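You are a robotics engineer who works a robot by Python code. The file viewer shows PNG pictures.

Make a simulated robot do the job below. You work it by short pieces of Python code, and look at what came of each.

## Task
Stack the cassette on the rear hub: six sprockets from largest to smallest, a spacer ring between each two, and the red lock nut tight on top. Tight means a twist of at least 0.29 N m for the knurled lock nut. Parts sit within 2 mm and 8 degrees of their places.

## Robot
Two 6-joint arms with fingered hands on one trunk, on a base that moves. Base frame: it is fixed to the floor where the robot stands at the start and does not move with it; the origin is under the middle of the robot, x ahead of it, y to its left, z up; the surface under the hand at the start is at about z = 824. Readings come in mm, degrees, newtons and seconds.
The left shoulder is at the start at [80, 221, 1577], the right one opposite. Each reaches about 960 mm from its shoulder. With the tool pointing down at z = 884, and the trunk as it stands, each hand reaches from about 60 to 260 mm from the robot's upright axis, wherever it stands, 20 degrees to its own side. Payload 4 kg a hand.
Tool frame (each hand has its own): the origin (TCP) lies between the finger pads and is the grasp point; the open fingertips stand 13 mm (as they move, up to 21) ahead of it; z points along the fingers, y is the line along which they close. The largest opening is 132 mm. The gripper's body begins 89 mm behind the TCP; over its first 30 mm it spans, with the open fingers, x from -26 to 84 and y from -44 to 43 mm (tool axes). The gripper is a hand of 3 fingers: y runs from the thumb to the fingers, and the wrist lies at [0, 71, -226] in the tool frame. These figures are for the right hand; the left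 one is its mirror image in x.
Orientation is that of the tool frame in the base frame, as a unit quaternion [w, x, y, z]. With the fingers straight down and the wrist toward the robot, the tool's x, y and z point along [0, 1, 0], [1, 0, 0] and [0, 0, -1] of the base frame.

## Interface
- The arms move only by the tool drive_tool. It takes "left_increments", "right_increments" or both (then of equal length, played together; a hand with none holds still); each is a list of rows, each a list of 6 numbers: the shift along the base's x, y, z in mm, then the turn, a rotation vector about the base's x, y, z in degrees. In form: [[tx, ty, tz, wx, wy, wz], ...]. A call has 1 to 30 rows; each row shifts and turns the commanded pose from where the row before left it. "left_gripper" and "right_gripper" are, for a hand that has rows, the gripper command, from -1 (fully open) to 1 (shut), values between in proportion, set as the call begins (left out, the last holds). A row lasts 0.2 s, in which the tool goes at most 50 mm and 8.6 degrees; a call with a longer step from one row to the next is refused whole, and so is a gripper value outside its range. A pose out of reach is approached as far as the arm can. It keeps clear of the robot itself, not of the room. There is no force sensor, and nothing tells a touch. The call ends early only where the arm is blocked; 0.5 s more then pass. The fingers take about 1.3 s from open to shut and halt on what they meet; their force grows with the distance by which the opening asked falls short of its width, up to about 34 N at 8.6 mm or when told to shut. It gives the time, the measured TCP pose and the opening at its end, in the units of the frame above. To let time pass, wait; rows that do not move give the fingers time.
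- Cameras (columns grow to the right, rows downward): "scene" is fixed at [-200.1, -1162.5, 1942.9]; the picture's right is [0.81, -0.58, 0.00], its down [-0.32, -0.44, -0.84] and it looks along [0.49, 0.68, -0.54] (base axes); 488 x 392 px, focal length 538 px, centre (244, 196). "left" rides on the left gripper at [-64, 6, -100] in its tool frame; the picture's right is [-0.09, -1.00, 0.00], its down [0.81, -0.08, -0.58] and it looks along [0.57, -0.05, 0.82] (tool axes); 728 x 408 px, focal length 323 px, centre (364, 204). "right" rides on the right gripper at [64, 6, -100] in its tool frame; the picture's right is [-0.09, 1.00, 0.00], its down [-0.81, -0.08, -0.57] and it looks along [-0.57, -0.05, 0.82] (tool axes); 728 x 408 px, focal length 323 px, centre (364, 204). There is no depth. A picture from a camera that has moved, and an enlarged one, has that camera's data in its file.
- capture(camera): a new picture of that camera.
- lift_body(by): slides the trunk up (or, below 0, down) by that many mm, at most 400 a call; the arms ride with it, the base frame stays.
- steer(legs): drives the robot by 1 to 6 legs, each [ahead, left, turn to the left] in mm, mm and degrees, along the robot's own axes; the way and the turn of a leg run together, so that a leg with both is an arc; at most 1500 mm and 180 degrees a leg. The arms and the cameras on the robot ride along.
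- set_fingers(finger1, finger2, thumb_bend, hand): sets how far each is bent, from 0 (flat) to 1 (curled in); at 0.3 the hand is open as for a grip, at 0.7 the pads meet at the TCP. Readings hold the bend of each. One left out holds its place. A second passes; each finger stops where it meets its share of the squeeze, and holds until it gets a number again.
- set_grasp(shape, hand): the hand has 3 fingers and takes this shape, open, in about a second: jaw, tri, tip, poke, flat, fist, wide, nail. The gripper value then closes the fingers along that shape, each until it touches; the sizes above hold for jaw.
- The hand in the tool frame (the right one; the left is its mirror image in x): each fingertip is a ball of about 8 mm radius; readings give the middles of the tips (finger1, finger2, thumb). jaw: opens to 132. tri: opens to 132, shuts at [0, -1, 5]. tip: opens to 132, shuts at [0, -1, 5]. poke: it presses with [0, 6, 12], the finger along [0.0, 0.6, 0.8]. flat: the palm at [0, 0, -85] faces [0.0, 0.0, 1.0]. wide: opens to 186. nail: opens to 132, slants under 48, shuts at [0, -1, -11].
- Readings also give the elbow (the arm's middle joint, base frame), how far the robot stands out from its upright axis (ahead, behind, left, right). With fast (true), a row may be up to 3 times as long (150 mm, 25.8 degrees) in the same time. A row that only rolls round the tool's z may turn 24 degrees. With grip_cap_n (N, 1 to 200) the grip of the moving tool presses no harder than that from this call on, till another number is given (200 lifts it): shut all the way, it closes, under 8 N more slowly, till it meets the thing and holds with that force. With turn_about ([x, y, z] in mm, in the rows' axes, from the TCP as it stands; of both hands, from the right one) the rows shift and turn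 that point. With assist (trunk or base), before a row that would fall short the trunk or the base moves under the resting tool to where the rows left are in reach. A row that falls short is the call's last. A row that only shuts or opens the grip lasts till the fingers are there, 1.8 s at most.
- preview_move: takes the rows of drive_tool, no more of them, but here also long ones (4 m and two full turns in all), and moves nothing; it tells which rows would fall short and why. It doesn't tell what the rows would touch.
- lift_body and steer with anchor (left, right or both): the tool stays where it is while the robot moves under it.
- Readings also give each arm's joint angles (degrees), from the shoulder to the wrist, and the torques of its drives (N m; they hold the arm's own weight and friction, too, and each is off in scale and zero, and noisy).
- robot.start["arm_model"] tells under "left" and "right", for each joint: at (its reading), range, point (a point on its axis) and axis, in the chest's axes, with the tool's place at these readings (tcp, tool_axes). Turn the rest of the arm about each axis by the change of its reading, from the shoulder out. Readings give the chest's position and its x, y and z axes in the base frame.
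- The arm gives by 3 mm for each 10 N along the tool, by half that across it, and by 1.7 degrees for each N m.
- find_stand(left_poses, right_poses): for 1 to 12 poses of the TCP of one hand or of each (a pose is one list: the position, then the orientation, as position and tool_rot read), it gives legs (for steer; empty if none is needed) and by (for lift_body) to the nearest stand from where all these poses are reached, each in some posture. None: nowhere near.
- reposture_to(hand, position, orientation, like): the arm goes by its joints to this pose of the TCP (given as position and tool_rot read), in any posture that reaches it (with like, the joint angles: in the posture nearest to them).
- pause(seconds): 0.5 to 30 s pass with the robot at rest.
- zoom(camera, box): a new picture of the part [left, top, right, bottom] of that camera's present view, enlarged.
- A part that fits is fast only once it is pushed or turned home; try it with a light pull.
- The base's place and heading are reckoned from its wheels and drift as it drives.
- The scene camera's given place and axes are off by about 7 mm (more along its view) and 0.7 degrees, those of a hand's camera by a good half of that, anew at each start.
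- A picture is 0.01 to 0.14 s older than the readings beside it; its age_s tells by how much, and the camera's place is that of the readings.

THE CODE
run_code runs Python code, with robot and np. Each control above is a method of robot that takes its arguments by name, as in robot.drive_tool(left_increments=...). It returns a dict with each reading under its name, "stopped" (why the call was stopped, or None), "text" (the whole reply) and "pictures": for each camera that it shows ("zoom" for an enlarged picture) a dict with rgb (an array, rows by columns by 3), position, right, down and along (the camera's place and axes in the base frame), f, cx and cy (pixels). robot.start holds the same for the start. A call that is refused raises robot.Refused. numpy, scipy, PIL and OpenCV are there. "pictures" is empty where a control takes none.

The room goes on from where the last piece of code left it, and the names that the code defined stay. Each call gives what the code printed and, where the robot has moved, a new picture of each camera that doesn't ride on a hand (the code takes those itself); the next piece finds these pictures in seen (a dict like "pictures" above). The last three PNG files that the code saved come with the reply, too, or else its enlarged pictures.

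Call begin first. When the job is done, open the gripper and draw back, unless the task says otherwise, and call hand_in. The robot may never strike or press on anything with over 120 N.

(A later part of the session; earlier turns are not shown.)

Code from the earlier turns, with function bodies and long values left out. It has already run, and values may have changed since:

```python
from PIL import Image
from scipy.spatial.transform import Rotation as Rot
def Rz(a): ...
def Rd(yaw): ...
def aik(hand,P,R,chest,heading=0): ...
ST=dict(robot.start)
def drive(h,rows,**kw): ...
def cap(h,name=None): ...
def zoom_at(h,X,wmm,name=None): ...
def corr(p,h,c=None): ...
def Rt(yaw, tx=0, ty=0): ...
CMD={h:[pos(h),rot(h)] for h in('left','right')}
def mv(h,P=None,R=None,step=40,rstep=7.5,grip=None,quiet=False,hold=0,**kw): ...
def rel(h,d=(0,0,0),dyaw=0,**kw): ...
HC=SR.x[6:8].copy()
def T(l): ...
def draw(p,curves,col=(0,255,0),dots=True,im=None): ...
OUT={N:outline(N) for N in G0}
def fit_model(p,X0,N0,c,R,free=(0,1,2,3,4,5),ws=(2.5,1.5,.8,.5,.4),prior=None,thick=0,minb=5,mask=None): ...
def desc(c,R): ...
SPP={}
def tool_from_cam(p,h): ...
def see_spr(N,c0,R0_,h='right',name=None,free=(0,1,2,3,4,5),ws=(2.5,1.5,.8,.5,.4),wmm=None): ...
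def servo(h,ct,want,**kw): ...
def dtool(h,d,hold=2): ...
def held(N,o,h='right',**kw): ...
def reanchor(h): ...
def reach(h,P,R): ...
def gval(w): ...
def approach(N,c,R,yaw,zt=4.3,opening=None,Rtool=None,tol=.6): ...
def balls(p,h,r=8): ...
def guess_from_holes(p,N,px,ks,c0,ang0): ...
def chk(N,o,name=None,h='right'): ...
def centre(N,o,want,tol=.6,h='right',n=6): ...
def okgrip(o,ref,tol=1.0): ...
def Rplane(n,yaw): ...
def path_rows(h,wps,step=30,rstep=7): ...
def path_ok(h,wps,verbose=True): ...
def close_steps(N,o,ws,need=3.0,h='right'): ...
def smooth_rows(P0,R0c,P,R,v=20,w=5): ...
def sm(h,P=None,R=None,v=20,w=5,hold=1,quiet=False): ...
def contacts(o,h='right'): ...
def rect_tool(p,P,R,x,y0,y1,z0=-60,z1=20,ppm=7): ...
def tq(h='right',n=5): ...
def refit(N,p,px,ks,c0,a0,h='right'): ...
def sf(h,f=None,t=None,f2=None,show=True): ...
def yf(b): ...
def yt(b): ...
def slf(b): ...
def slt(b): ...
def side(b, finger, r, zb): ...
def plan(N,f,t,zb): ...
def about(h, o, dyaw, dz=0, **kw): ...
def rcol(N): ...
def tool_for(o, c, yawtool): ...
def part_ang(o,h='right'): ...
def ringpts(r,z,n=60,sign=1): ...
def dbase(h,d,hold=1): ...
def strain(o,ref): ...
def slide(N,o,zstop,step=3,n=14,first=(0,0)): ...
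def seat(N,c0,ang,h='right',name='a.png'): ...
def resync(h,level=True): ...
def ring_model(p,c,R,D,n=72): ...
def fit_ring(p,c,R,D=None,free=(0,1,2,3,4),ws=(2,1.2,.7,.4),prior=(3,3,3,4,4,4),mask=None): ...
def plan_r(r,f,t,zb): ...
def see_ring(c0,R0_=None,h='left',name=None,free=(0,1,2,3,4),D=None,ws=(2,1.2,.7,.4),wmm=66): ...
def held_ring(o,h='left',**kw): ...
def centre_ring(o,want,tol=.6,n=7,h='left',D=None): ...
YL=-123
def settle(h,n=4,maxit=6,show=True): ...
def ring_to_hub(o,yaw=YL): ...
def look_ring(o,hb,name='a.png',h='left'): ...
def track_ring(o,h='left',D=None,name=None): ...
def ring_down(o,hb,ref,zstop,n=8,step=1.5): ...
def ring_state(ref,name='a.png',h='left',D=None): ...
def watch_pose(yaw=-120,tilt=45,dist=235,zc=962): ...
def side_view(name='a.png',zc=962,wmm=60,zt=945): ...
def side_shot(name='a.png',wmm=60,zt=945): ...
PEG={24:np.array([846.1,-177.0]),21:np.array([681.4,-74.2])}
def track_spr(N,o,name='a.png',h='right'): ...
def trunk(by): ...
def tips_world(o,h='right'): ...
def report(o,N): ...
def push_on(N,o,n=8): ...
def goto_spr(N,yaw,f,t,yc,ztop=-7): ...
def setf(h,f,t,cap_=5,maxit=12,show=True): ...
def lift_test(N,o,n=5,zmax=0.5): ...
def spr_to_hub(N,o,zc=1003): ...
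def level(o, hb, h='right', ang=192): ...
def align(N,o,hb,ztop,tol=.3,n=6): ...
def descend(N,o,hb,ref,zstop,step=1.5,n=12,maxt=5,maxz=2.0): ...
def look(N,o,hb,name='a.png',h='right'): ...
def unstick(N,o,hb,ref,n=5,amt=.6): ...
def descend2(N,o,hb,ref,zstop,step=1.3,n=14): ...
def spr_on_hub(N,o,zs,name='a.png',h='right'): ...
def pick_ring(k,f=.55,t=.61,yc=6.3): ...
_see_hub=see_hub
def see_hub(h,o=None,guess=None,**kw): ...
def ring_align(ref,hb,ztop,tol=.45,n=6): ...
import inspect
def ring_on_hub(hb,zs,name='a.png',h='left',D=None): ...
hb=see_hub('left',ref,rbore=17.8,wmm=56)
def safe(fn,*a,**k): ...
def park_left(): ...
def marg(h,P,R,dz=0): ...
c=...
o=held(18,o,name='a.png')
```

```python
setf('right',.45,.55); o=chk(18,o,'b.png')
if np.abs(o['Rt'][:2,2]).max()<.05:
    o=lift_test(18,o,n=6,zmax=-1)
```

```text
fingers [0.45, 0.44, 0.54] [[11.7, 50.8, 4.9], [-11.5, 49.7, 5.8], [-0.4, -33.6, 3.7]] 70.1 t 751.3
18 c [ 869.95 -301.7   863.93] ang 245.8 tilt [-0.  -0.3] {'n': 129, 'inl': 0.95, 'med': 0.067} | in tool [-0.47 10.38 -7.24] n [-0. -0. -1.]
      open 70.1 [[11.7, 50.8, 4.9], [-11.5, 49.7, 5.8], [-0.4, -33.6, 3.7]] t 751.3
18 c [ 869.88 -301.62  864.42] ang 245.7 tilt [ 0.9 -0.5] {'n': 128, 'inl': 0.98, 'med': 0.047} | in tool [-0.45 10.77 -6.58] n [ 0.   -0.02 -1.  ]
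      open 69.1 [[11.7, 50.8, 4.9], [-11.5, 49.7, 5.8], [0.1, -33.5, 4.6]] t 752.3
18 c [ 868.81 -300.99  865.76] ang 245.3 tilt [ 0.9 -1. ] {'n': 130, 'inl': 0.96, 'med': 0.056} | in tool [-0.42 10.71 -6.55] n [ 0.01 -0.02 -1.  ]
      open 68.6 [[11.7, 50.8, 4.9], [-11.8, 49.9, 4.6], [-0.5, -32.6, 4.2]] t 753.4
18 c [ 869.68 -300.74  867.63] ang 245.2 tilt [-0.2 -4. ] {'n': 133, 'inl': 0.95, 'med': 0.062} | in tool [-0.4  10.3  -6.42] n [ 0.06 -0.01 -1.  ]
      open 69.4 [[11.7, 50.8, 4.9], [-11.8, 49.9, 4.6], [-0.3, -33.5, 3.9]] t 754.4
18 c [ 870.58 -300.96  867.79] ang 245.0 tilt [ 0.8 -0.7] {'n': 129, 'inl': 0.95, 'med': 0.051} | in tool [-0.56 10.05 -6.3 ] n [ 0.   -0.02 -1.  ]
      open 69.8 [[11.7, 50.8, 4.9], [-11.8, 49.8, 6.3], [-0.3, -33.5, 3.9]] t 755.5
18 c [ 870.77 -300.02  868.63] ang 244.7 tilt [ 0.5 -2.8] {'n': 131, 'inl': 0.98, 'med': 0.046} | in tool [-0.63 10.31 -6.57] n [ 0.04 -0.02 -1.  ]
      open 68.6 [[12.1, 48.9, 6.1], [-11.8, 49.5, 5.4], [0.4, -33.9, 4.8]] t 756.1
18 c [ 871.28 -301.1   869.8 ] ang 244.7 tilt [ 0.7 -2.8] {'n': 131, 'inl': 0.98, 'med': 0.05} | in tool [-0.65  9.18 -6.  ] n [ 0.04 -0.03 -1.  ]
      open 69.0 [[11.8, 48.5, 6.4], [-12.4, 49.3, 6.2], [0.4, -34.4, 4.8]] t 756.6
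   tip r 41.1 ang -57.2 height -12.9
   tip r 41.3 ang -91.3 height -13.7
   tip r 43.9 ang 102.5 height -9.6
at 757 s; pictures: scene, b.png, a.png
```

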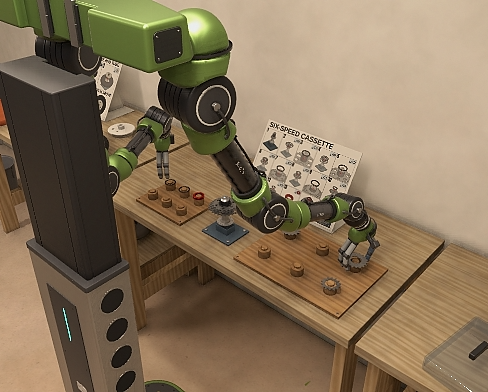

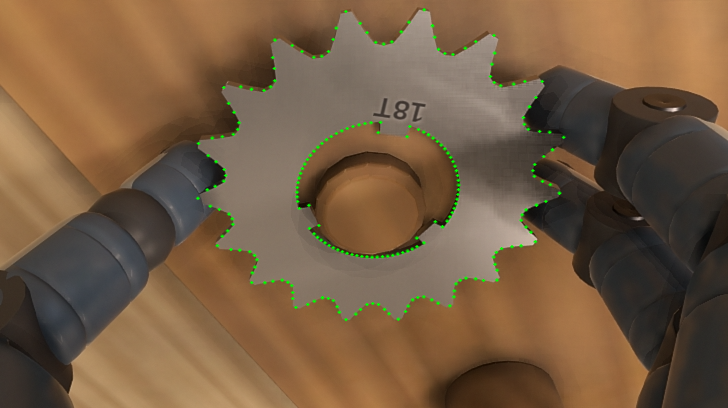

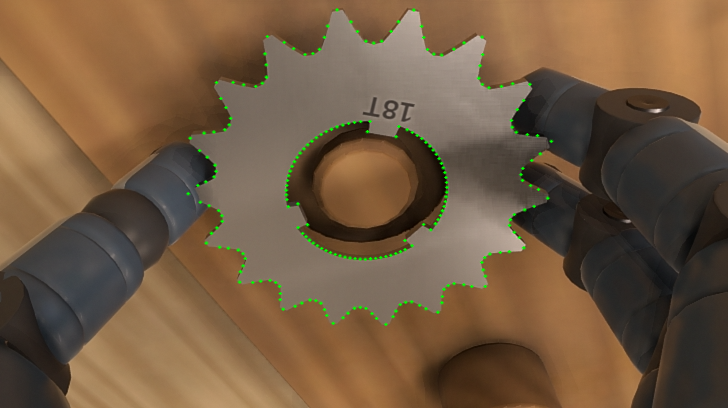

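```python
for i in range(3):
    drive('right',[[0.]*6]*5); o=chk(18,o,'a.png')
print(ST['right_bend'])
```

```text
18 c [ 871.39 -301.17  869.91] ang 244.7 tilt [ 0.6 -2.9] {'n': 132, 'inl': 0.97, 'med': 0.044} | in tool [-0.66  9.19 -6.  ] n [ 0.04 -0.03 -1.  ]
      open 69.0 [[11.8, 48.5, 6.4], [-12.4, 49.3, 6.2], [0.4, -34.4, 4.8]] t 757.7
18 c [ 871.39 -301.17  869.92] ang 244.7 tilt [ 0.6 -2.9] {'n': 131, 'inl': 0.98, 'med': 0.046} | in tool [-0.66  9.19 -6.01] n [ 0.04 -0.03 -1.  ]
      open 69.0 [[11.8, 48.5, 6.4], [-12.4, 49.3, 6.2], [0.4, -34.4, 4.8]] t 758.8
18 c [ 871.39 -301.17  869.92] ang 244.6 tilt [ 0.6 -2.9] {'n': 131, 'inl': 0.98, 'med': 0.044} | in tool [-0.66  9.19 -6.01] n [ 0.04 -0.03 -1.  ]
      open 69.0 [[11.8, 48.5, 6.4], [-12.4, 49.3, 6.2], [0.4, -34.4, 4.8]] t 759.9
[0.46, 0.45, 0.55]
at 760 s; pictures: scene, a.png
```

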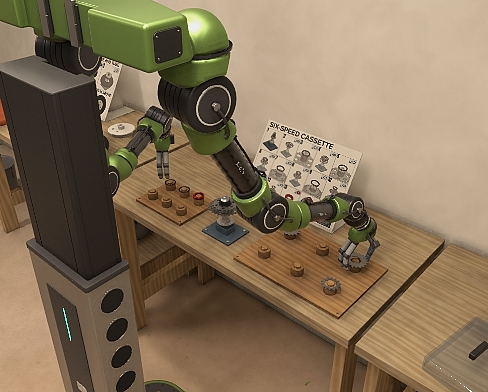

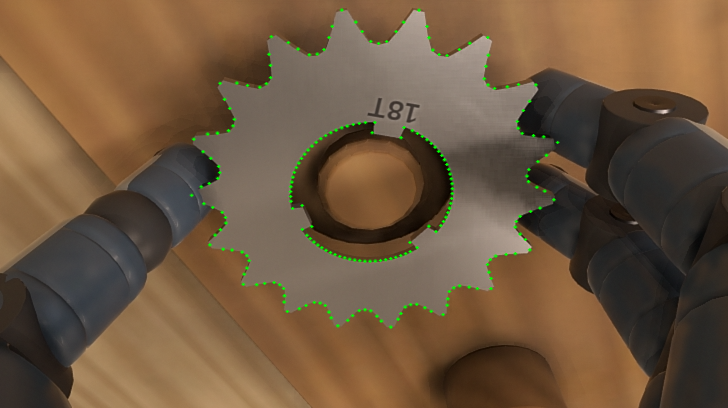

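```python
o,hb=spr_to_hub(18,o,zc=1000)
o,hb=look(18,o,hb)
```

```text
place yaw 116.47356650966975
worst margin 5.5 [ -44.   36.    0.   53.  -36. -109.  -67.]
18 c [ 871.2  -300.51  896.51] ang 244.6 tilt [ 0.6 -2.9] {'n': 132, 'inl': 0.96, 'med': 0.053} | in tool [-0.69  9.18 -6.  ] n [ 0.04 -0.02 -1.  ]
18 c [ 829.47 -216.26 1002.35] ang 228.8 tilt [-0.1  0. ] {'n': 124, 'inl': 0.94, 'med': 0.061} | in tool [-0.7   9.19 -6.2 ] n [ 0.04 -0.02 -1.  ]
right t 771.8 cmd [664.08 112.46 994.26] yaw 116.5 err [-0.78 -1.46  1.14] [ 0.36 -0.03  0.12] open 70.4 q [ -44.   34.    0.   56.  -37. -110.  -68.]
right t 773.9 cmd [664.08 112.46 974.26] yaw 116.5 err [-0.48 -0.06  0.84] [ 0.25 -0.06  0.12] open 68.8 q [ -44.   35.    0.   52.  -36. -107.  -66.]
18 c [658.52 124.31 982.19] ang 190.5 tilt [-10.7  -2.6] {'n': 142, 'inl': 0.96, 'med': 0.065} | in tool [-1.11 12.56 -6.91] n [ 0.22  0.02 -0.97]
Traceback (most recent call last):
  File "code152", line 1, in <module>
    o,hb=spr_to_hub(18,o,zc=1000)
         ~~~~~~~~~~^^^^^^^^^^^^^^
  File "code111", line 11, in spr_to_hub
    sm('right',*W2,v=22); sm('right',*W3,v=10); o=held(N,o); assert okgrip(o,ref,1.3)
                                                                    ~~~~~~^^^^^^^^^^^
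AssertionError
at 774 s; pictures: scene, 2190_zoom.png, 2194_zoom.png, 2199_zoom.png
```

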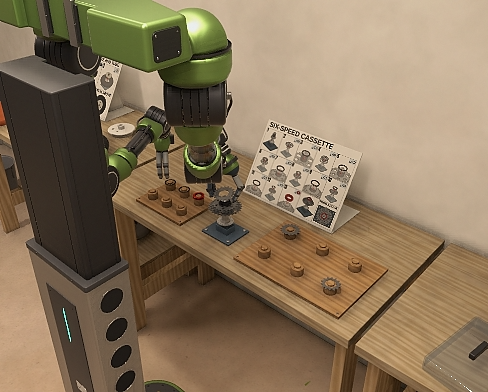

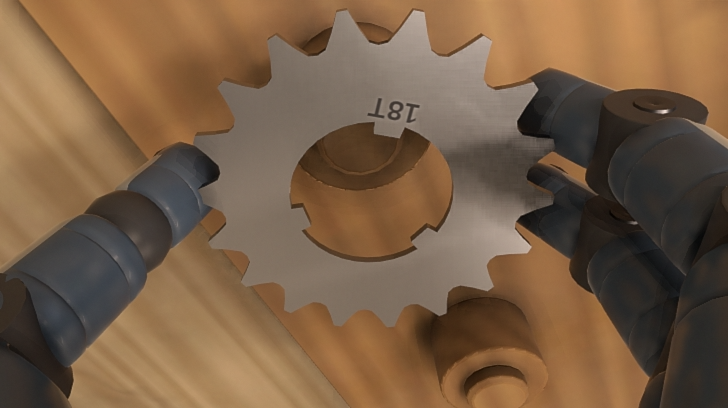

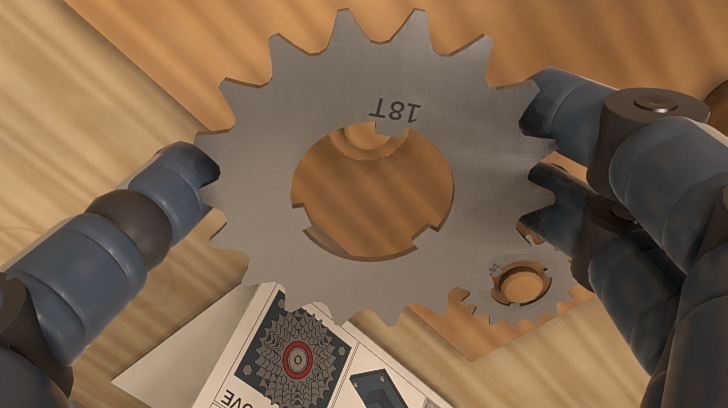

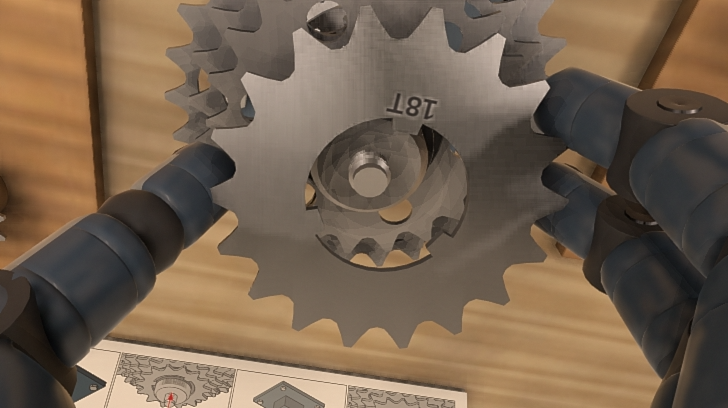

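```python
p=cap('right'); Pt,Rt_=tool_from_cam(corr(p,'right'),'right')
o=see_spr(18,np.array([658.52,124.31,982.19]),Rot.from_rotvec(np.radians([2.6,-10.7,0])).as_matrix()@Rz(190.5),name='a.png')
print(ST['right_bend'],ST['right_fingertips'],ST['right_opening']); contacts(o)
drive('right',[[0.]*6]*2); o=chk(18,o,'a.png'); print(ST['right_bend'])
```

```text
18 c [658.51 124.32 982.18] ang 190.5 tilt [-10.8  -2.6] {'n': 142, 'inl': 0.95, 'med': 0.068} | in tool [-1.11 12.57 -6.91] n [ 0.23  0.02 -0.97]
[0.43, 0.44, 0.56] [[11.9, 52.0, 5.8], [-12.2, 52.0, 4.4], [-0.4, -30.2, 4.0]] 68.8
   tip r 42.6 ang -52.5 height -8.6
   tip r 40.6 ang -85.7 height -12.7
   tip r 42.6 ang 101.9 height -11.4
18 c [659.72 122.46 981.48] ang 190.4 tilt [-8.6 -0.9] {'n': 135, 'inl': 0.96, 'med': 0.068} | in tool [-1.39 10.4  -6.17] n [ 0.18  0.03 -0.98]
      open 68.8 [[12.1, 49.6, 5.9], [-12.7, 50.3, 6.3], [-0.6, -32.8, 4.4]] t 774.9
[0.45, 0.44, 0.55]
at 775 s; pictures: scene, a.png
```

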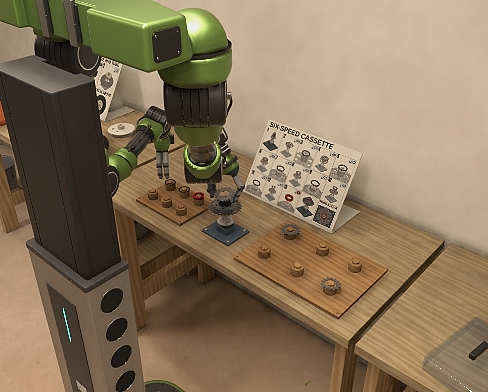

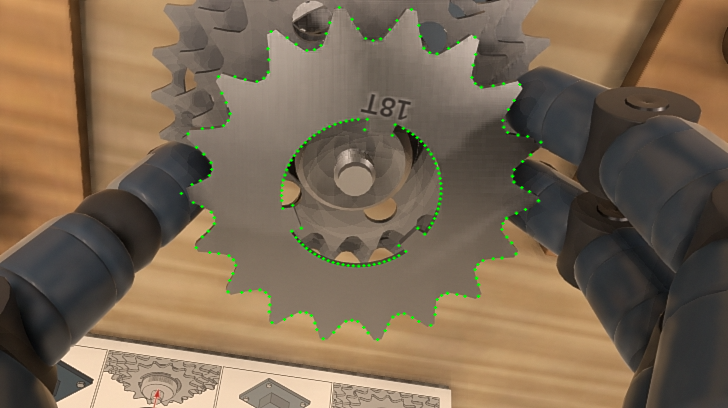

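```python
hb=see_hub('right',o)
e=hb['e']; sm('right',CMD['right'][0]+[e[0],e[1],971.5-hb['dz']],v=10)
o=chk(18,o,'b.png'); print(ST['right_bend']); hb=see_hub('right',o,name='a.png')
```

```text
hub fixed-z [661.61 122.39   0.  ] free-z [661.52 122.34   0.16] {'n': 82, 'inl': 0.96, 'med': 0.037} | part->hub [ 1.8  -0.12] (fixed-z [ 1.88 -0.07]) part top z 981.3 ang 190.4 tilt [-8.6 -0.9]
right t 776.2 cmd [665.88 112.34 964.44] yaw 116.5 err [-0.18 -1.94  3.06] [ 0.36 -0.03  0.12] open 69.1 q [ -44.   36.    0.   49.  -36. -106.  -65.]
18 c [662.68 123.   971.82] ang 190.1 tilt [-7.7 -2.5] {'n': 139, 'inl': 0.96, 'med': 0.061} | in tool [-1.43 11.07 -6.03] n [ 0.18 -0.   -0.98]
      open 69.1 [[12.4, 49.9, 5.1], [-12.2, 51.9, 4.7], [0.5, -33.6, 4.9]] t 776.2
[0.44, 0.44, 0.56]
hub fixed-z [661.65 122.52   0.  ] free-z [661.44 122.39   0.39] {'n': 91, 'inl': 0.9, 'med': 0.049} | part->hub [-1.24 -0.6 ] (fixed-z [-1.03 -0.48]) part top z 971.4 ang 190.1 tilt [-7.7 -2.5]
at 776 s; pictures: scene, b.png, a.png
```

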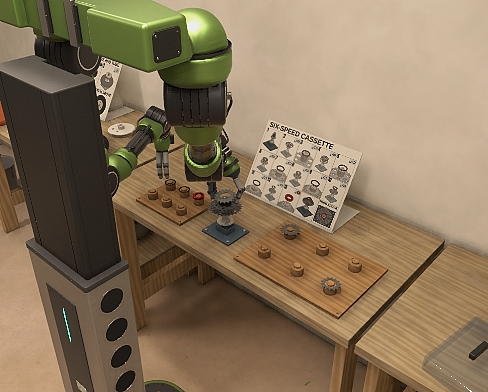

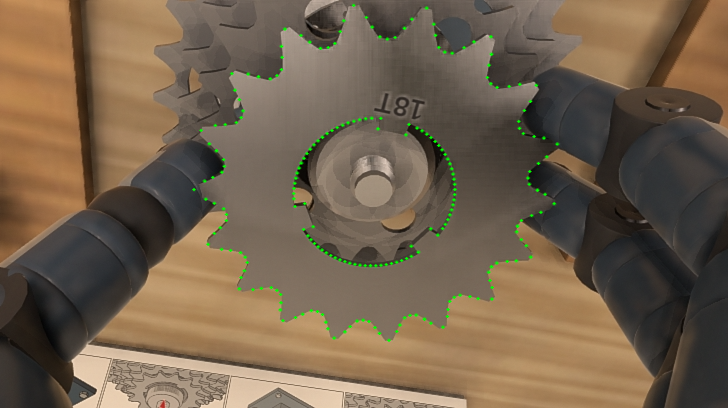

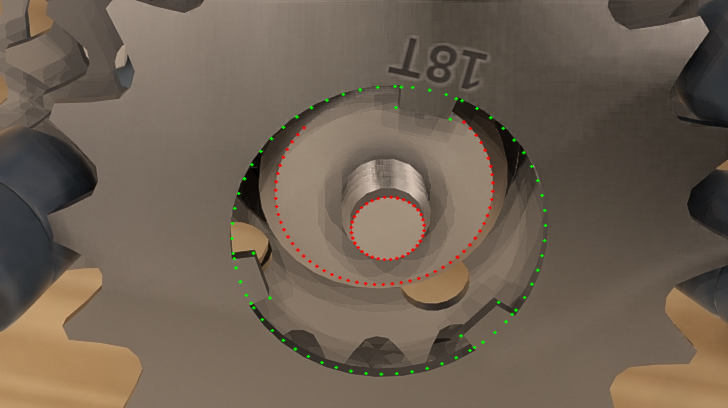

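```python
print([(zb,tuple(np.round(plan(18,.44,.545,zb),1))) for zb in (-4,-2,0,2,4.5)])
setf('right',.44,.545)
o=chk(18,o,'b.png'); hb=see_hub('right',o,name='a.png')
```

```text
[(-4, (np.float64(10.0), np.float64(3.1))), (-2, (np.float64(9.9), np.float64(1.4))), (0, (np.float64(9.8), np.float64(-0.3))), (2, (np.float64(9.6), np.float64(-1.9))), (4.5, (np.float64(9.4), np.float64(-2.8)))]
fingers [0.44, 0.44, 0.54] [[11.9, 50.7, 6.1], [-11.6, 50.5, 5.8], [-0.4, -35.5, 4.0]] 72.8 t 778.8
18 c [664.53 120.57 971.05] ang 191.8 tilt [-4.4 -3.2] {'n': 52, 'inl': 0.46, 'med': 0.229} | in tool [-2.15  8.11 -5.2 ] n [ 0.13 -0.04 -0.99]
      open 72.8 [[11.9, 50.7, 6.1], [-11.6, 50.5, 5.8], [-0.4, -35.5, 4.0]] t 778.8
hub fixed-z [661.56 122.49   0.  ] free-z [661.39 122.41   0.3 ] {'n': 86, 'inl': 0.92, 'med': 0.039} | part->hub [-3.14  1.84] (fixed-z [-2.97  1.92]) part top z 970.7 ang 191.8 tilt [-4.4 -3.2]
at 779 s; pictures: scene, b.png, a.png
```

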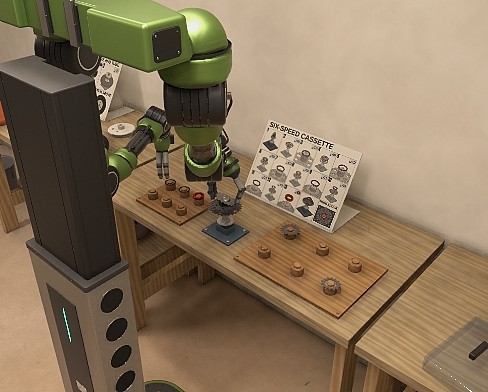

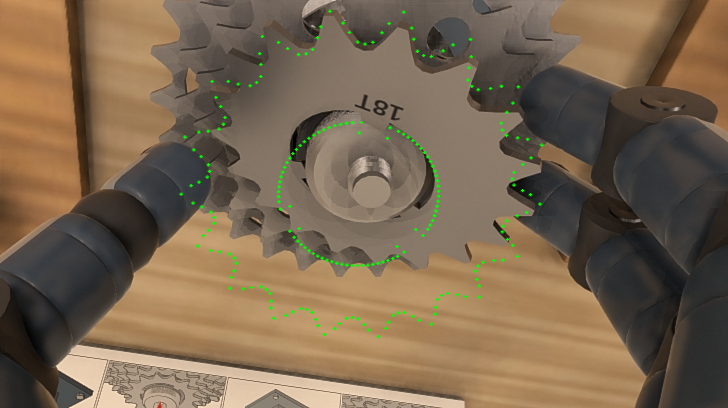

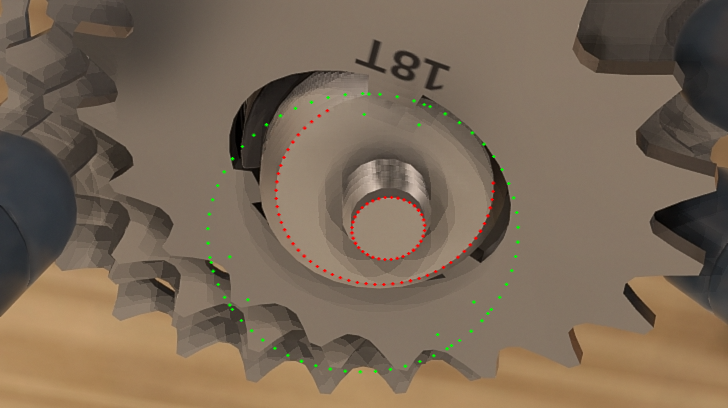

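```python
def spr_search(N,c0,ang0,zs,tilts,name='a.png',h='right',dang=(0,),wmm=None):
    p=corr(zoom_at(h,c0,wmm or N*4.1+24),h); res=[]
    for z in zs:
        for tx,ty in tilts:
            for da in dang:
                R0_=Rot.from_rotvec(np.radians([tx,ty,0])).as_matrix()@Rz(ang0+da)
                c,R,inf=fit_model(p,*OUT[N][:2],np.r_[c0[:2],z],R0_,ws=(4,2.5,1.5,.8,.5),thick=2)
                res.append((inf['inl']*inf['n'],c,R,inf))
    res.sort(key=lambda r:-r[0])
    for s_,c,R,inf in res[:3]: print(N,desc(c,R),inf,'high side %.0f'%(np.degrees(np.arctan2(-R[1,2],-R[0,2]))%360),'by %.1f'%np.degrees(np.arccos(R[2,2])))
    s_,c,R,inf=res[0]; Pt,Rt_=tool_from_cam(p,h)
    Image.fromarray(draw(p,[c+OUT[N][0]@R.T])).save(name)
    return dict(p=p,c=c,R=R,ct=Rt_.T@(c-Pt),Rt=Rt_.T@R,inf=inf)
tl=[(0,0)]+[(a*np.cos(b),a*np.sin(b)) for a in (12,22) for b in np.radians(np.arange(0,360,45))]
o=spr_search(18,np.array([661.4,122.4,961]),191,[958,962],tl)
print(o['ct'],o['Rt'][:,2]); contacts(o)
for a in (0,120,240):
    X=o['c']+o['R']@[15*np.cos(np.radians(a)),15*np.sin(np.radians(a)),-2]; d=X[:2]-hb['c2'][:2]
    print('tab',a,'r %.1f ang %.0f z %.1f'%(np.linalg.norm(d),np.degrees(np.arctan2(d[1],d[0]))%360,X[2]-hb['c2'][2]))
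```

```text
18 c [662.55 120.57 960.68] ang 193.6 tilt [ 24.3 -10.5] {'n': 119, 'inl': 0.93, 'med': 0.052} high side 157 by 27.6
18 c [662.55 120.57 960.68] ang 193.6 tilt [ 24.3 -10.5] {'n': 119, 'inl': 0.93, 'med': 0.052} high side 157 by 27.6
18 c [662.55 120.57 960.68] ang 193.6 tilt [ 24.3 -10.5] {'n': 119, 'inl': 0.93, 'med': 0.051} high side 157 by 27.6
[-0.76  9.23  5.2 ] [-0.26 -0.37 -0.89]
   tip r 38.7 ang -59.6 height -19.6
   tip r 40.6 ang -92.6 height -13.1
   tip r 41.1 ang 101.5 height 17.7
tab 0 r 14.0 ang 200 z 964.4
tab 120 r 15.0 ang 305 z 952.4
tab 240 r 13.7 ang 67 z 959.0
at 779 s; pictures: a.png
```

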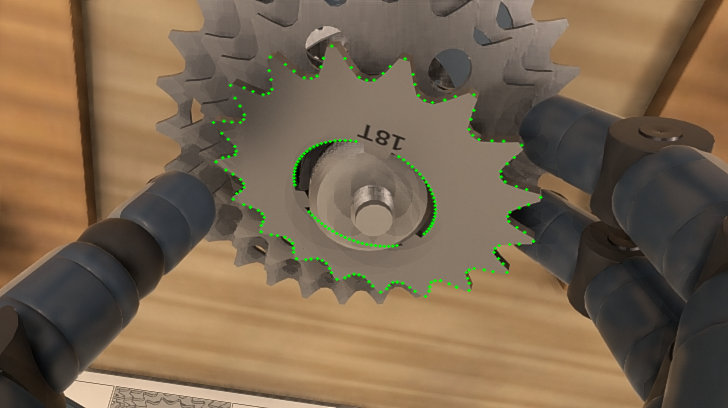

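```python
setf('right',.36,.47)
o=spr_search(18,o['c'],193,[o['c'][2]],[(10.5,24.3),(5,12),(0,0)],name='b.png')
```

```text
fingers [0.36, 0.36, 0.46] [[11.2, 64.2, 5.1], [-12.7, 64.0, 4.8], [-0.5, -47.7, 3.8]] 96.2 t 784.5
18 c [662.62 120.58 960.56] ang 193.6 tilt [ 24.3 -10.5] {'n': 122, 'inl': 0.96, 'med': 0.045} high side 157 by 27.5
18 c [662.74 120.34 961.65] ang 192.7 tilt [21.9 -9.6] {'n': 92, 'inl': 0.54, 'med': 0.175} high side 156 by 24.7
18 c [665.32 121.46 953.59] ang 195.4 tilt [ 6.7 -3.7] {'n': 73, 'inl': 0.38, 'med': 0.286} high side 151 by 7.7
at 785 s; pictures: scene, b.png
```

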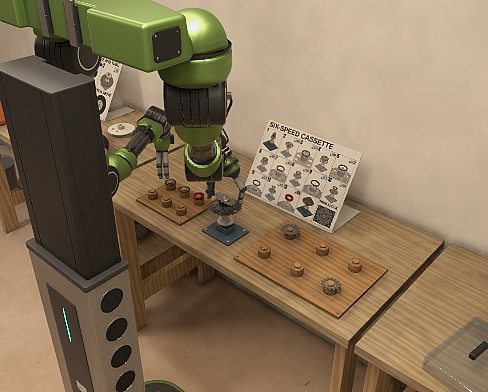

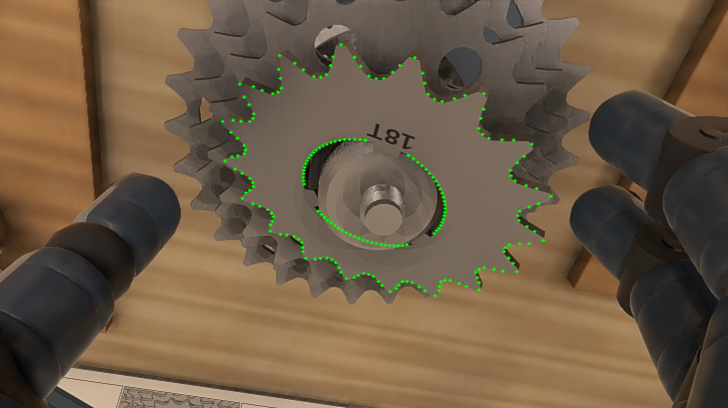

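```python
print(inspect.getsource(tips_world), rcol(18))
reanchor('right'); safe(mv,'right',CMD['right'][0]+[0,0,45],step=10,quiet=True)
setf('right',.51,.47,cap_=200); drive('right',[[0.]*6],grip_cap_n=5)
tips=np.array(ST['right_fingertips']); fm=tips[:2].mean(0)
YP=180; Rp=Rt(YP,-11,0); u=np.array([np.cos(np.radians(YP)),np.sin(np.radians(YP)),0])
print('tips rel',(tips-fm)@Rp.T)
HR=hb['c2'][:2].copy(); PEG[18]=HR; sdir=-u
Pp=np.r_[HR,995]+u*23.5-Rp@fm
print(Pp,path_ok('right',[(Pp+[0,0,12],Rp),(Pp,Rp),(Pp-[0,0,40],Rp)]))
```

```text
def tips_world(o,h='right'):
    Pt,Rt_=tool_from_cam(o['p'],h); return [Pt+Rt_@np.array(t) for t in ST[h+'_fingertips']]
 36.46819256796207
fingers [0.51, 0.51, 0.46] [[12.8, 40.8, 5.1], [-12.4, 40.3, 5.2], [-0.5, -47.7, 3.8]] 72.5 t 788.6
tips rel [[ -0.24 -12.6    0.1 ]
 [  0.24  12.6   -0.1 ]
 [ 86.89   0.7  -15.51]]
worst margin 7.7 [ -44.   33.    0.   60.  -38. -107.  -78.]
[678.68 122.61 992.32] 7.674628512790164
at 789 s; pictures: scene
```

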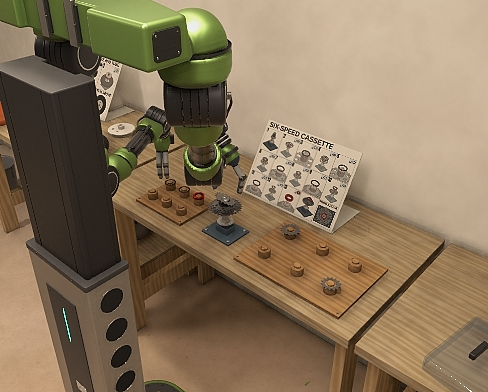

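```python
safe(sm,'right',Pp+[0,0,12],Rp,v=20,w=6); safe(sm,'right',Pp,Rp,v=8,hold=2)
o=track_spr(18,o); report(o,18)
def gaps(o):
    for t in tips_world(o):
        l=o['R'].T@(t-o['c']); print('    tip in plate: r %.1f ang %.0f h %.1f'%(np.hypot(l[0],l[1]),np.degrees(np.arctan2(l[1],l[0])),l[2]),end=';')
    print()
gaps(o)
```

```text
right t 792.6 cmd [ 678.68  122.61 1004.32] yaw 180.0 err [-1.28 -0.61 -0.82] [ 0.05 -0.05 -0.33] open 72.5 q [ -39.   26.    0.   72.  -23.  -80. -128.]
right t 794.1 cmd [678.68 122.61 992.32] yaw 180.0 err [-0.38  0.79 -0.32] [ 0.05 -0.05 -0.33] open 72.5 q [ -39.   26.    0.   70.  -23.  -78. -127.]
18 c [660.93 118.5  960.57] ang 193.6 tilt [ 24.1 -11. ] {'n': 137, 'inl': 0.93, 'med': 0.059} | in tool [ 4.5  9.6 33.1] off peg [-0.5 -3.9] thumb [-0.5, -47.7, 3.8]
    plate s -0.5 lat -3.9 z 960.6 tilt 27.6 | (s -26.0 lat -12.0 z 993.9) (s -25.3 lat 13.2 z 993.7) (s 61.3 lat 0.7 z 978.7)
    tip in plate: r 37.6 ang -6 h 20.4;    tip in plate: r 42.0 ang -42 h 15.6;    tip in plate: r 49.7 ang -178 h 41.1;
at 794 s; pictures: scene, a.png
```

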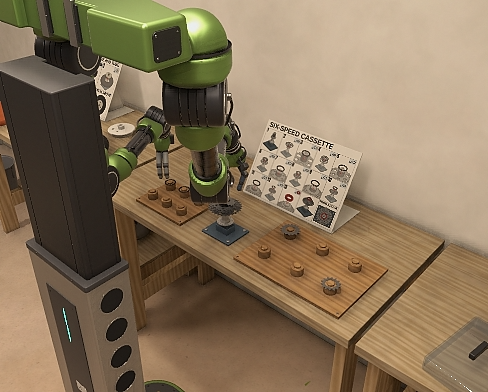

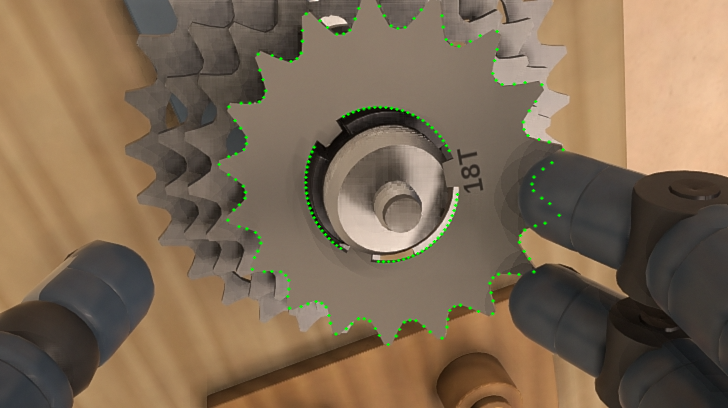

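```python
hb=see_hub('right',o); PEG[18]=hb['c2'][:2].copy(); zb_=hb['c2'][2]
tw=tips_world(o); fmw=(tw[0]+tw[1])/2; want=np.r_[PEG[18],0]+u*21
dbase('right',[want[0]-fmw[0],want[1]-fmw[1],-5],hold=2); o=track_spr(18,o); report(o,18); gaps(o)
for i in range(3):
    dbase('right',[-.3,0,-2],hold=1); o=track_spr(18,o); report(o,18); gaps(o)
    if o['inf']['inl']<.6: break
```

```text
hub fixed-z [658.45 120.83   0.  ] free-z [658.58 120.57   0.51] {'n': 100, 'inl': 0.97, 'med': 0.033} | part->hub [-2.35  2.07] (fixed-z [-2.48  2.33]) part top z 960.1 ang 193.6 tilt [ 24.1 -11. ]
18 c [663.04 117.7  961.09] ang 193.6 tilt [ 24.3 -11.1] {'n': 134, 'inl': 0.9, 'med': 0.057} | in tool [ 1.5 12.5 28.9] off peg [ 4.5 -2.9] thumb [-0.5, -47.7, 3.8]
    plate s 4.5 lat -2.9 z 961.1 tilt 27.8 | (s -18.9 lat -14.0 z 989.8) (s -18.3 lat 11.2 z 989.6) (s 68.3 lat -1.2 z 974.3)
    tip in plate: r 34.4 ang 0 h 17.6;    tip in plate: r 36.9 ang -40 h 12.9;    tip in plate: r 52.6 ang 177 h 38.5;
18 c [662.13 118.37 960.17] ang 193.5 tilt [ 24.2 -11. ] {'n': 134, 'inl': 0.9, 'med': 0.059} | in tool [ 2.  13.2 27.3] off peg [ 3.6 -2.2] thumb [-0.5, -47.7, 3.8]
    plate s 3.6 lat -2.2 z 960.2 tilt 27.7 | (s -19.4 lat -12.9 z 987.2) (s -18.8 lat 12.3 z 987.0) (s 67.8 lat -0.1 z 971.7)
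    tip in plate: r 33.3 ang 1 h 16.3;    tip in plate: r 36.0 ang -41 h 11.5;    tip in plate: r 53.8 ang 177 h 37.0;
18 c [662.4  118.44 961.1 ] ang 193.8 tilt [24.2 -8.6] {'n': 121, 'inl': 0.97, 'med': 0.058} | in tool [ 1.7 12.4 24.6] off peg [ 3.8 -2.1] thumb [-0.5, -47.7, 3.8]
    plate s 3.8 lat -2.1 z 961.1 tilt 26.7 | (s -20.5 lat -13.1 z 985.5) (s -19.9 lat 12.1 z 985.4) (s 66.7 lat -0.4 z 970.2)
    tip in plate: r 33.7 ang 3 h 13.2;    tip in plate: r 35.6 ang -39 h 9.5;    tip in plate: r 53.4 ang 175 h 34.5;
18 c [662.78 118.92 960.85] ang 193.3 tilt [21.1 -6.4] {'n': 117, 'inl': 0.98, 'med': 0.052} | in tool [ 1.6 12.4 21.8] off peg [ 4.2 -1.7] thumb [-0.5, -47.7, 3.8]
    plate s 4.2 lat -1.7 z 960.9 tilt 22.7 | (s -20.6 lat -12.7 z 982.6) (s -20.0 lat 12.5 z 982.4) (s 66.6 lat 0.1 z 967.2)
    tip in plate: r 32.6 ang 5 h 12.2;    tip in plate: r 34.1 ang -39 h 9.3;    tip in plate: r 55.8 ang 173 h 28.7;
at 797 s; pictures: scene, a.png
```

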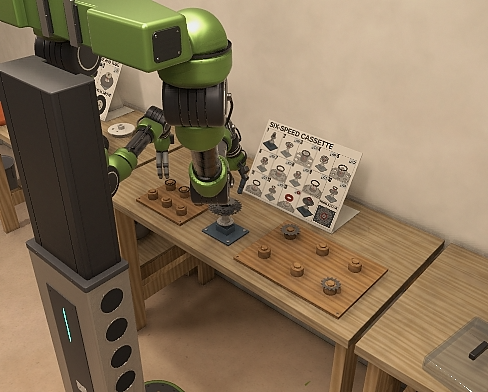

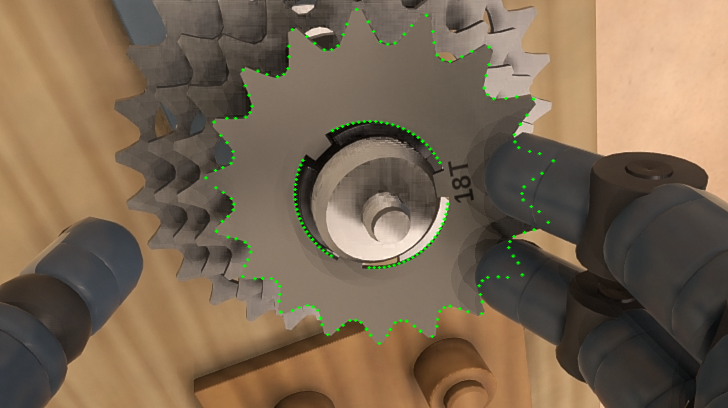

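```python
def tabs_rel(o):
    hb=_see_hub('right',o,guess=np.r_[o['c'][:2]-[2,-1],0]); s=''
    for a in (0,120,240):
        X=o['c']+o['R']@[15*np.cos(np.radians(a)),15*np.sin(np.radians(a)),-2]; d=X[:2]-hb['c2'][:2]
        s+='  tab%d r %.1f ang %.0f z %.1f'%(a,np.linalg.norm(d),np.degrees(np.arctan2(d[1],d[0]))%360,X[2]-hb['c2'][2])
    print(s); return hb
for i in range(4):
    dbase('right',[-1.0,0.2,-1.4],hold=1); o=track_spr(18,o); gaps(o); hb=tabs_rel(o)
    if o['inf']['inl']<.6 or np.degrees(np.arccos(o['R'][2,2]))<8: break
```

```text
18 c [661.75 118.73 960.31] ang 193.5 tilt [20.  -5.6] {'n': 116, 'inl': 0.97, 'med': 0.048} | in tool [ 1.7 12.2 20.9] off peg [ 3.2 -1.8] thumb [-0.5, -47.7, 3.8]
    tip in plate: r 32.4 ang 5 h 11.7;    tip in plate: r 33.9 ang -40 h 9.3;    tip in plate: r 56.4 ang 172 h 26.6;
hub fixed-z [660.03 120.57   0.  ] free-z [660.11 120.4    0.31] {'n': 102, 'inl': 0.97, 'med': 0.037} | part->hub [-1.65  1.67] (fixed-z [-1.73  1.84]) part top z 960.0 ang 193.5 tilt [20.  -5.6]
  tab0 r 13.7 ang 200 z 963.0  tab120 r 16.0 ang 309 z 953.6  tab240 r 14.0 ang 66 z 957.9
18 c [661.19 117.86 960.74] ang 194.1 tilt [19.3 -3. ] {'n': 114, 'inl': 0.96, 'med': 0.05} | in tool [ 1.1 11.  19.8] off peg [ 2.6 -2.7] thumb [-0.5, -47.7, 3.8]
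    tip in plate: r 33.7 ang 6 h 10.5;    tip in plate: r 34.2 ang -38 h 9.2;    tip in plate: r 55.6 ang 169 h 24.7;
hub fixed-z [659.49 119.77   0.  ] free-z [659.68 119.34   0.71] {'n': 103, 'inl': 0.96, 'med': 0.041} | part->hub [-1.51  1.49] (fixed-z [-1.7   1.92]) part top z 960.0 ang 194.1 tilt [19.3 -3. ]
  tab0 r 13.8 ang 201 z 962.9  tab120 r 16.0 ang 310 z 954.1  tab240 r 13.9 ang 68 z 957.4
18 c [662.27 119.81 961.35] ang 194.1 tilt [17.8 -0.4] {'n': 111, 'inl': 0.95, 'med': 0.04} | in tool [ 0.6 10.8 18.1] off peg [ 3.7 -0.8] thumb [-0.5, -47.7, 3.8]
    tip in plate: r 33.6 ang 7 h 9.2;    tip in plate: r 33.5 ang -37 h 9.0;    tip in plate: r 56.3 ang 167 h 21.5;
hub fixed-z [660.52 121.89   0.  ] free-z [660.82 121.21   1.09] {'n': 103, 'inl': 0.98, 'med': 0.037} | part->hub [-1.45  1.4 ] (fixed-z [-1.75  2.08]) part top z 960.3 ang 194.1 tilt [17.8 -0.4]
  tab0 r 13.9 ang 200 z 962.9  tab120 r 16.2 ang 311 z 955.1  tab240 r 13.9 ang 69 z 957.1
18 c [660.36 119.99 960.77] ang 194.4 tilt [14.7 -0.5] {'n': 111, 'inl': 0.94, 'med': 0.047} | in tool [ 0.4 10.6 16.2] off peg [ 1.8 -0.6] thumb [-0.5, -47.7, 3.8]
    tip in plate: r 33.2 ang 7 h 9.1;    tip in plate: r 32.9 ang -37 h 8.9;    tip in plate: r 57.4 ang 167 h 16.3;
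hub fixed-z [659.29 121.46   0.  ] free-z [659.48 121.06   0.65] {'n': 108, 'inl': 0.97, 'med': 0.029} | part->hub [-0.88  1.07] (fixed-z [-1.07  1.47]) part top z 960.1 ang 194.4 tilt [14.7 -0.5]
  tab0 r 14.5 ang 199 z 961.9  tab120 r 15.8 ang 311 z 955.4  tab240 r 14.1 ang 72 z 957.3
at 799 s; pictures: scene, a.png
```

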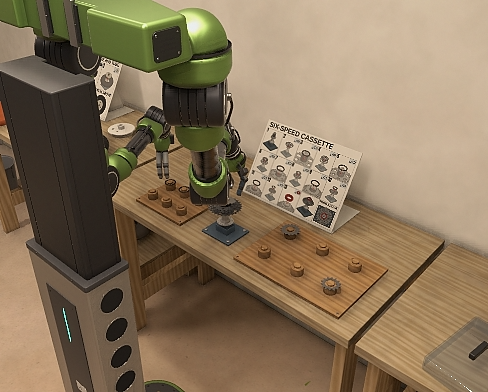

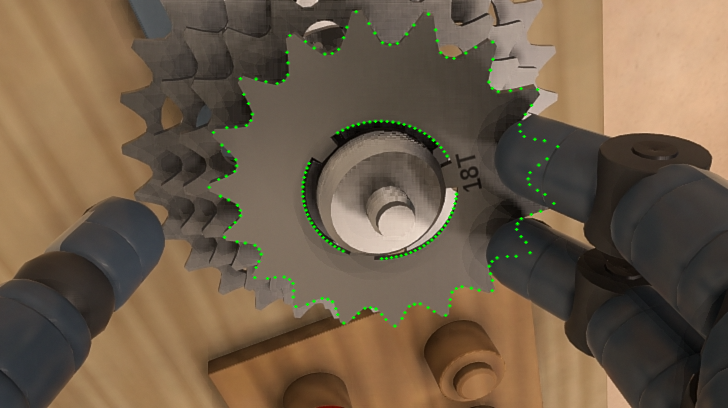

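```python
for i in range(4):
    dbase('right',[-.2,0.2,-1.4],hold=1); o=track_spr(18,o); gaps(o); hb=tabs_rel(o)
    if o['inf']['inl']<.6 or o['c'][2]<952: break
```

```text
18 c [660.83 120.26 961.39] ang 194.3 tilt [12.4 -1.1] {'n': 116, 'inl': 0.93, 'med': 0.048} | in tool [ 1.6 10.7 15.2] off peg [ 2.3 -0.3] thumb [-0.5, -47.7, 3.8]
    tip in plate: r 32.4 ang 5 h 9.4;    tip in plate: r 33.1 ang -40 h 8.9;    tip in plate: r 58.0 ang 168 h 13.2;
hub fixed-z [659.55 122.64   0.  ] free-z [660.17 121.33   2.04] {'n': 107, 'inl': 0.99, 'med': 0.039} | part->hub [-0.66  1.07] (fixed-z [-1.28  2.38]) part top z 959.3 ang 194.3 tilt [12.4 -1.1]
  tab0 r 14.8 ang 198 z 960.5  tab120 r 15.7 ang 311 z 954.9  tab240 r 14.1 ang 72 z 956.8
18 c [657.75 118.34 964.45] ang 196.3 tilt [-12.3  10.3] {'n': 75, 'inl': 0.59, 'med': 0.14} | in tool [ 3.9 16.4 11.6] off peg [-0.8 -2.2] thumb [-0.5, -47.7, 3.8]
    tip in plate: r 22.9 ang 14 h 13.9;    tip in plate: r 23.4 ang -51 h 18.1;    tip in plate: r 62.3 ang 170 h -17.5;
hub fixed-z [654.51 118.58   0.  ] free-z [654.58 118.49   0.19] {'n': 79, 'inl': 0.67, 'med': 0.15} | part->hub [-3.17  0.15] (fixed-z [-3.24  0.23]) part top z 964.3 ang 196.3 tilt [-12.3  10.3]
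  tab0 r 11.6 ang 204 z 959.9  tab120 r 17.5 ang 322 z 966.5  tab240 r 15.8 ang 61 z 960.6
at 800 s; pictures: scene, a.png
```

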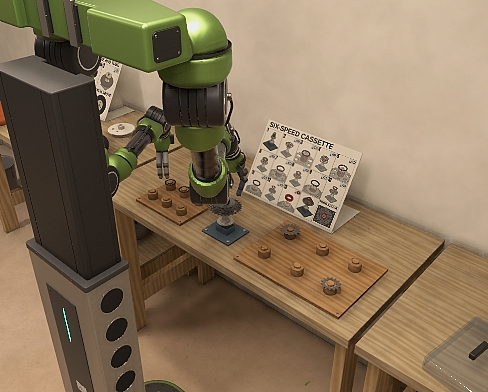

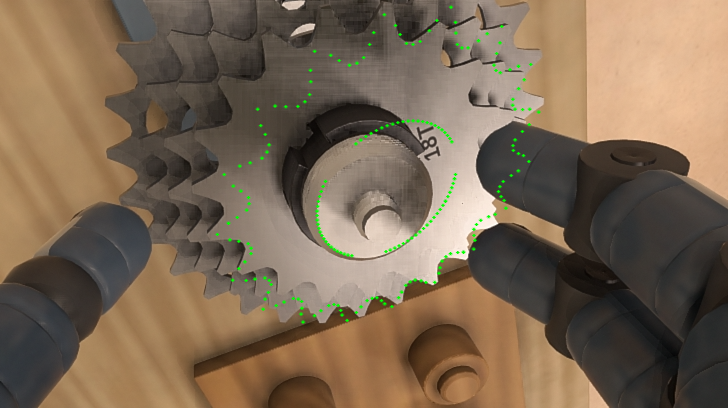

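```python
dbase('right',[0,0,8],hold=2)
hb=see_hub('right',None) if False else None
o=spr_search(18,np.array([660,121.,945]),193,[944.5,948],[(0,0),(0,8),(0,-8),(8,0),(-8,0)],name='a.png')
```

```text
18 c [661.18 119.57 946.73] ang 195.5 tilt [-0.1 -0.3] {'n': 101, 'inl': 0.92, 'med': 0.057} high side 68 by 0.3
18 c [661.18 119.57 946.73] ang 195.5 tilt [-0.1 -0.3] {'n': 101, 'inl': 0.92, 'med': 0.057} high side 68 by 0.3
18 c [661.18 119.57 946.73] ang 195.5 tilt [-0.1 -0.3] {'n': 101, 'inl': 0.92, 'med': 0.058} high side 67 by 0.3
at 801 s; pictures: scene, a.png
```

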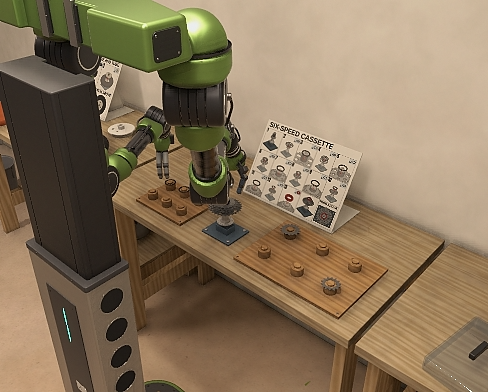

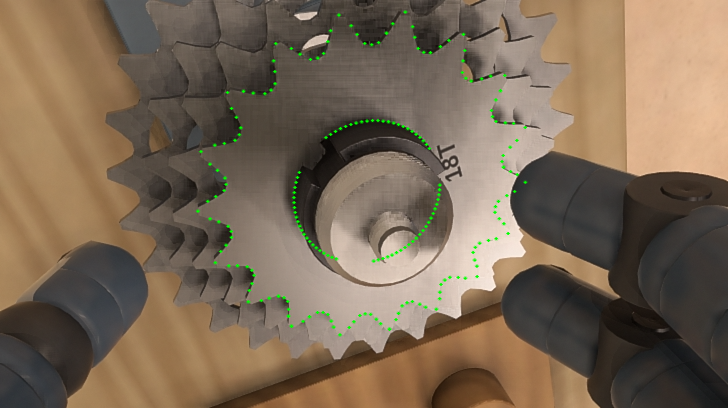

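```python
reanchor('right'); safe(mv,'right',CMD['right'][0]+[0,0,45],quiet=True)
safe(mv,'right',[770,-190,1030],Rd(150)); reanchor('right')
trunk(-30); reanchor('left'); reanchor('right')
side_view('a.png');
```

```text
right t 805.2 cmd [ 770. -190. 1030.] yaw 150.0 err [-0.8  0.4 -3.8] [ 0.11 -0.2   0.26] open 72.4 q [  -8.    8.    0.  101.  -30.  -81. -133.]
chest [186.8, -103.1, 1518.4] err [-0.55 -0.42  1.34] [-0.24  0.27  1.49]
worst margin 17.8 [  18.   -1.    0.  111.  -17.  -75. -154.]
left t 810.5 cmd [563.24 184.9  936.64] yaw -120.0 err [ 2.76 -1.    0.76] [-0.06  0.27  0.35] open 61.7 q [  11.  -29.    0.  113.    4.  -27. -128.]
at 810 s; pictures: scene, a.png
```

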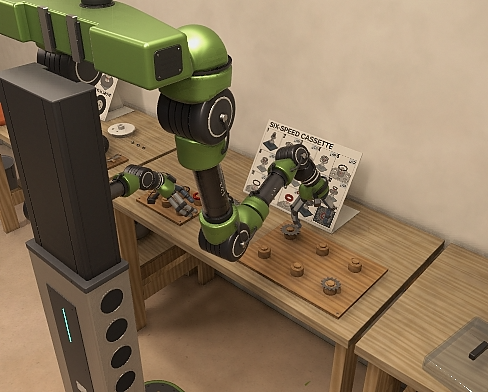

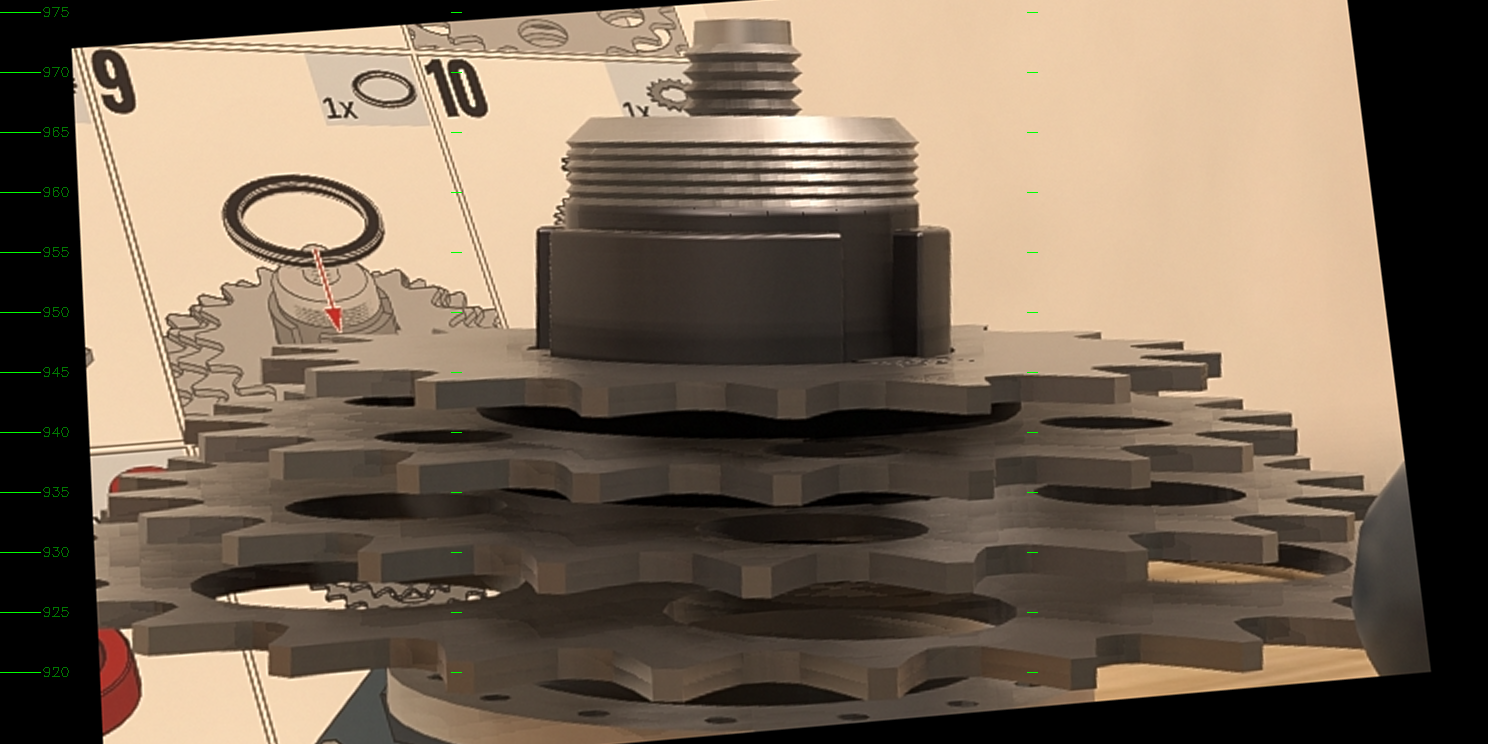

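```python
park_left()
o=pick_ring(4)
```

```text
fingers [0.49, 0.49, 0.56] [[-11.9, 42.3, 4.8], [11.1, 42.8, 5.9], [-0.3, -33.9, 4.1]] 61.7 t 816.1
worst margin 21.2 [  17.   -0.    0.  103.  -19.  -67. -151.]
ring c [659.34 396.88 864.67] tilt [0. 0.] {'n': 144, 'inl': 0.99, 'med': 0.029} | in tool [-2.59  6.69 37.62] n [-0. -0. -1.] open 61.7
ring c [660.68 397.77 866.2 ] tilt [0. 0.] {'n': 144, 'inl': 1.0, 'med': 0.033} | in tool [ 1.4   5.55 17.81] n [-0. -0. -1.] open 61.7
ring c [660.17 397.48 864.34] tilt [0. 0.] {'n': 144, 'inl': 0.99, 'med': 0.027} | in tool [-0.4   6.45 -7.45] n [-0. -0. -1.] open 61.7
fingers [0.55, 0.55, 0.61] [[-12.2, 32.8, 4.4], [12.3, 33.4, 6.5], [-0.2, -24.4, 3.6]] 43.9 t 823.3
ring c [660.08 397.58 864.48] tilt [ 0.1 -0.1] {'n': 144, 'inl': 0.97, 'med': 0.035} | in tool [-0.52  6.29 -7.67] n [ 0. -0. -1.] open 43.9
ring c [659.23 397.03 864.89] tilt [ 0.  -0.1] {'n': 144, 'inl': 0.97, 'med': 0.031} | in tool [-0.2   6.22 -5.79] n [ 0. -0. -1.] open 43.9
ring c [660.45 398.75 864.94] tilt [-0.7  0.5] {'n': 144, 'inl': 0.97, 'med': 0.031} | in tool [-0.76  6.24 -4.27] n [-0.01 -0.   -1.  ] open 43.9
ring c [659.53 397.85 868.53] tilt [-1.1  0.7] {'n': 143, 'inl': 0.92, 'med': 0.043} | in tool [-0.73  6.21 -4.11] n [-0.03 -0.   -1.  ] open 43.9
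ring c [660.35 397.56 868.59] tilt [-1.2  0.9] {'n': 143, 'inl': 0.93, 'med': 0.041} | in tool [-0.73  6.23 -4.09] n [-0.03 -0.   -1.  ] open 43.9
ring c [660.58 398.31 870.56] tilt [-1.4  0.8] {'n': 142, 'inl': 0.92, 'med': 0.052} | in tool [-0.73  6.24 -4.07] n [-0.03 -0.   -1.  ] open 43.9
ring c [660.86 397.28 871.7 ] tilt [-1.2  0.8] {'n': 143, 'inl': 0.92, 'med': 0.048} | in tool [-0.8   6.23 -4.17] n [-0.03 -0.   -1.  ] open 43.9
at 827 s; pictures: scene, a.png
```

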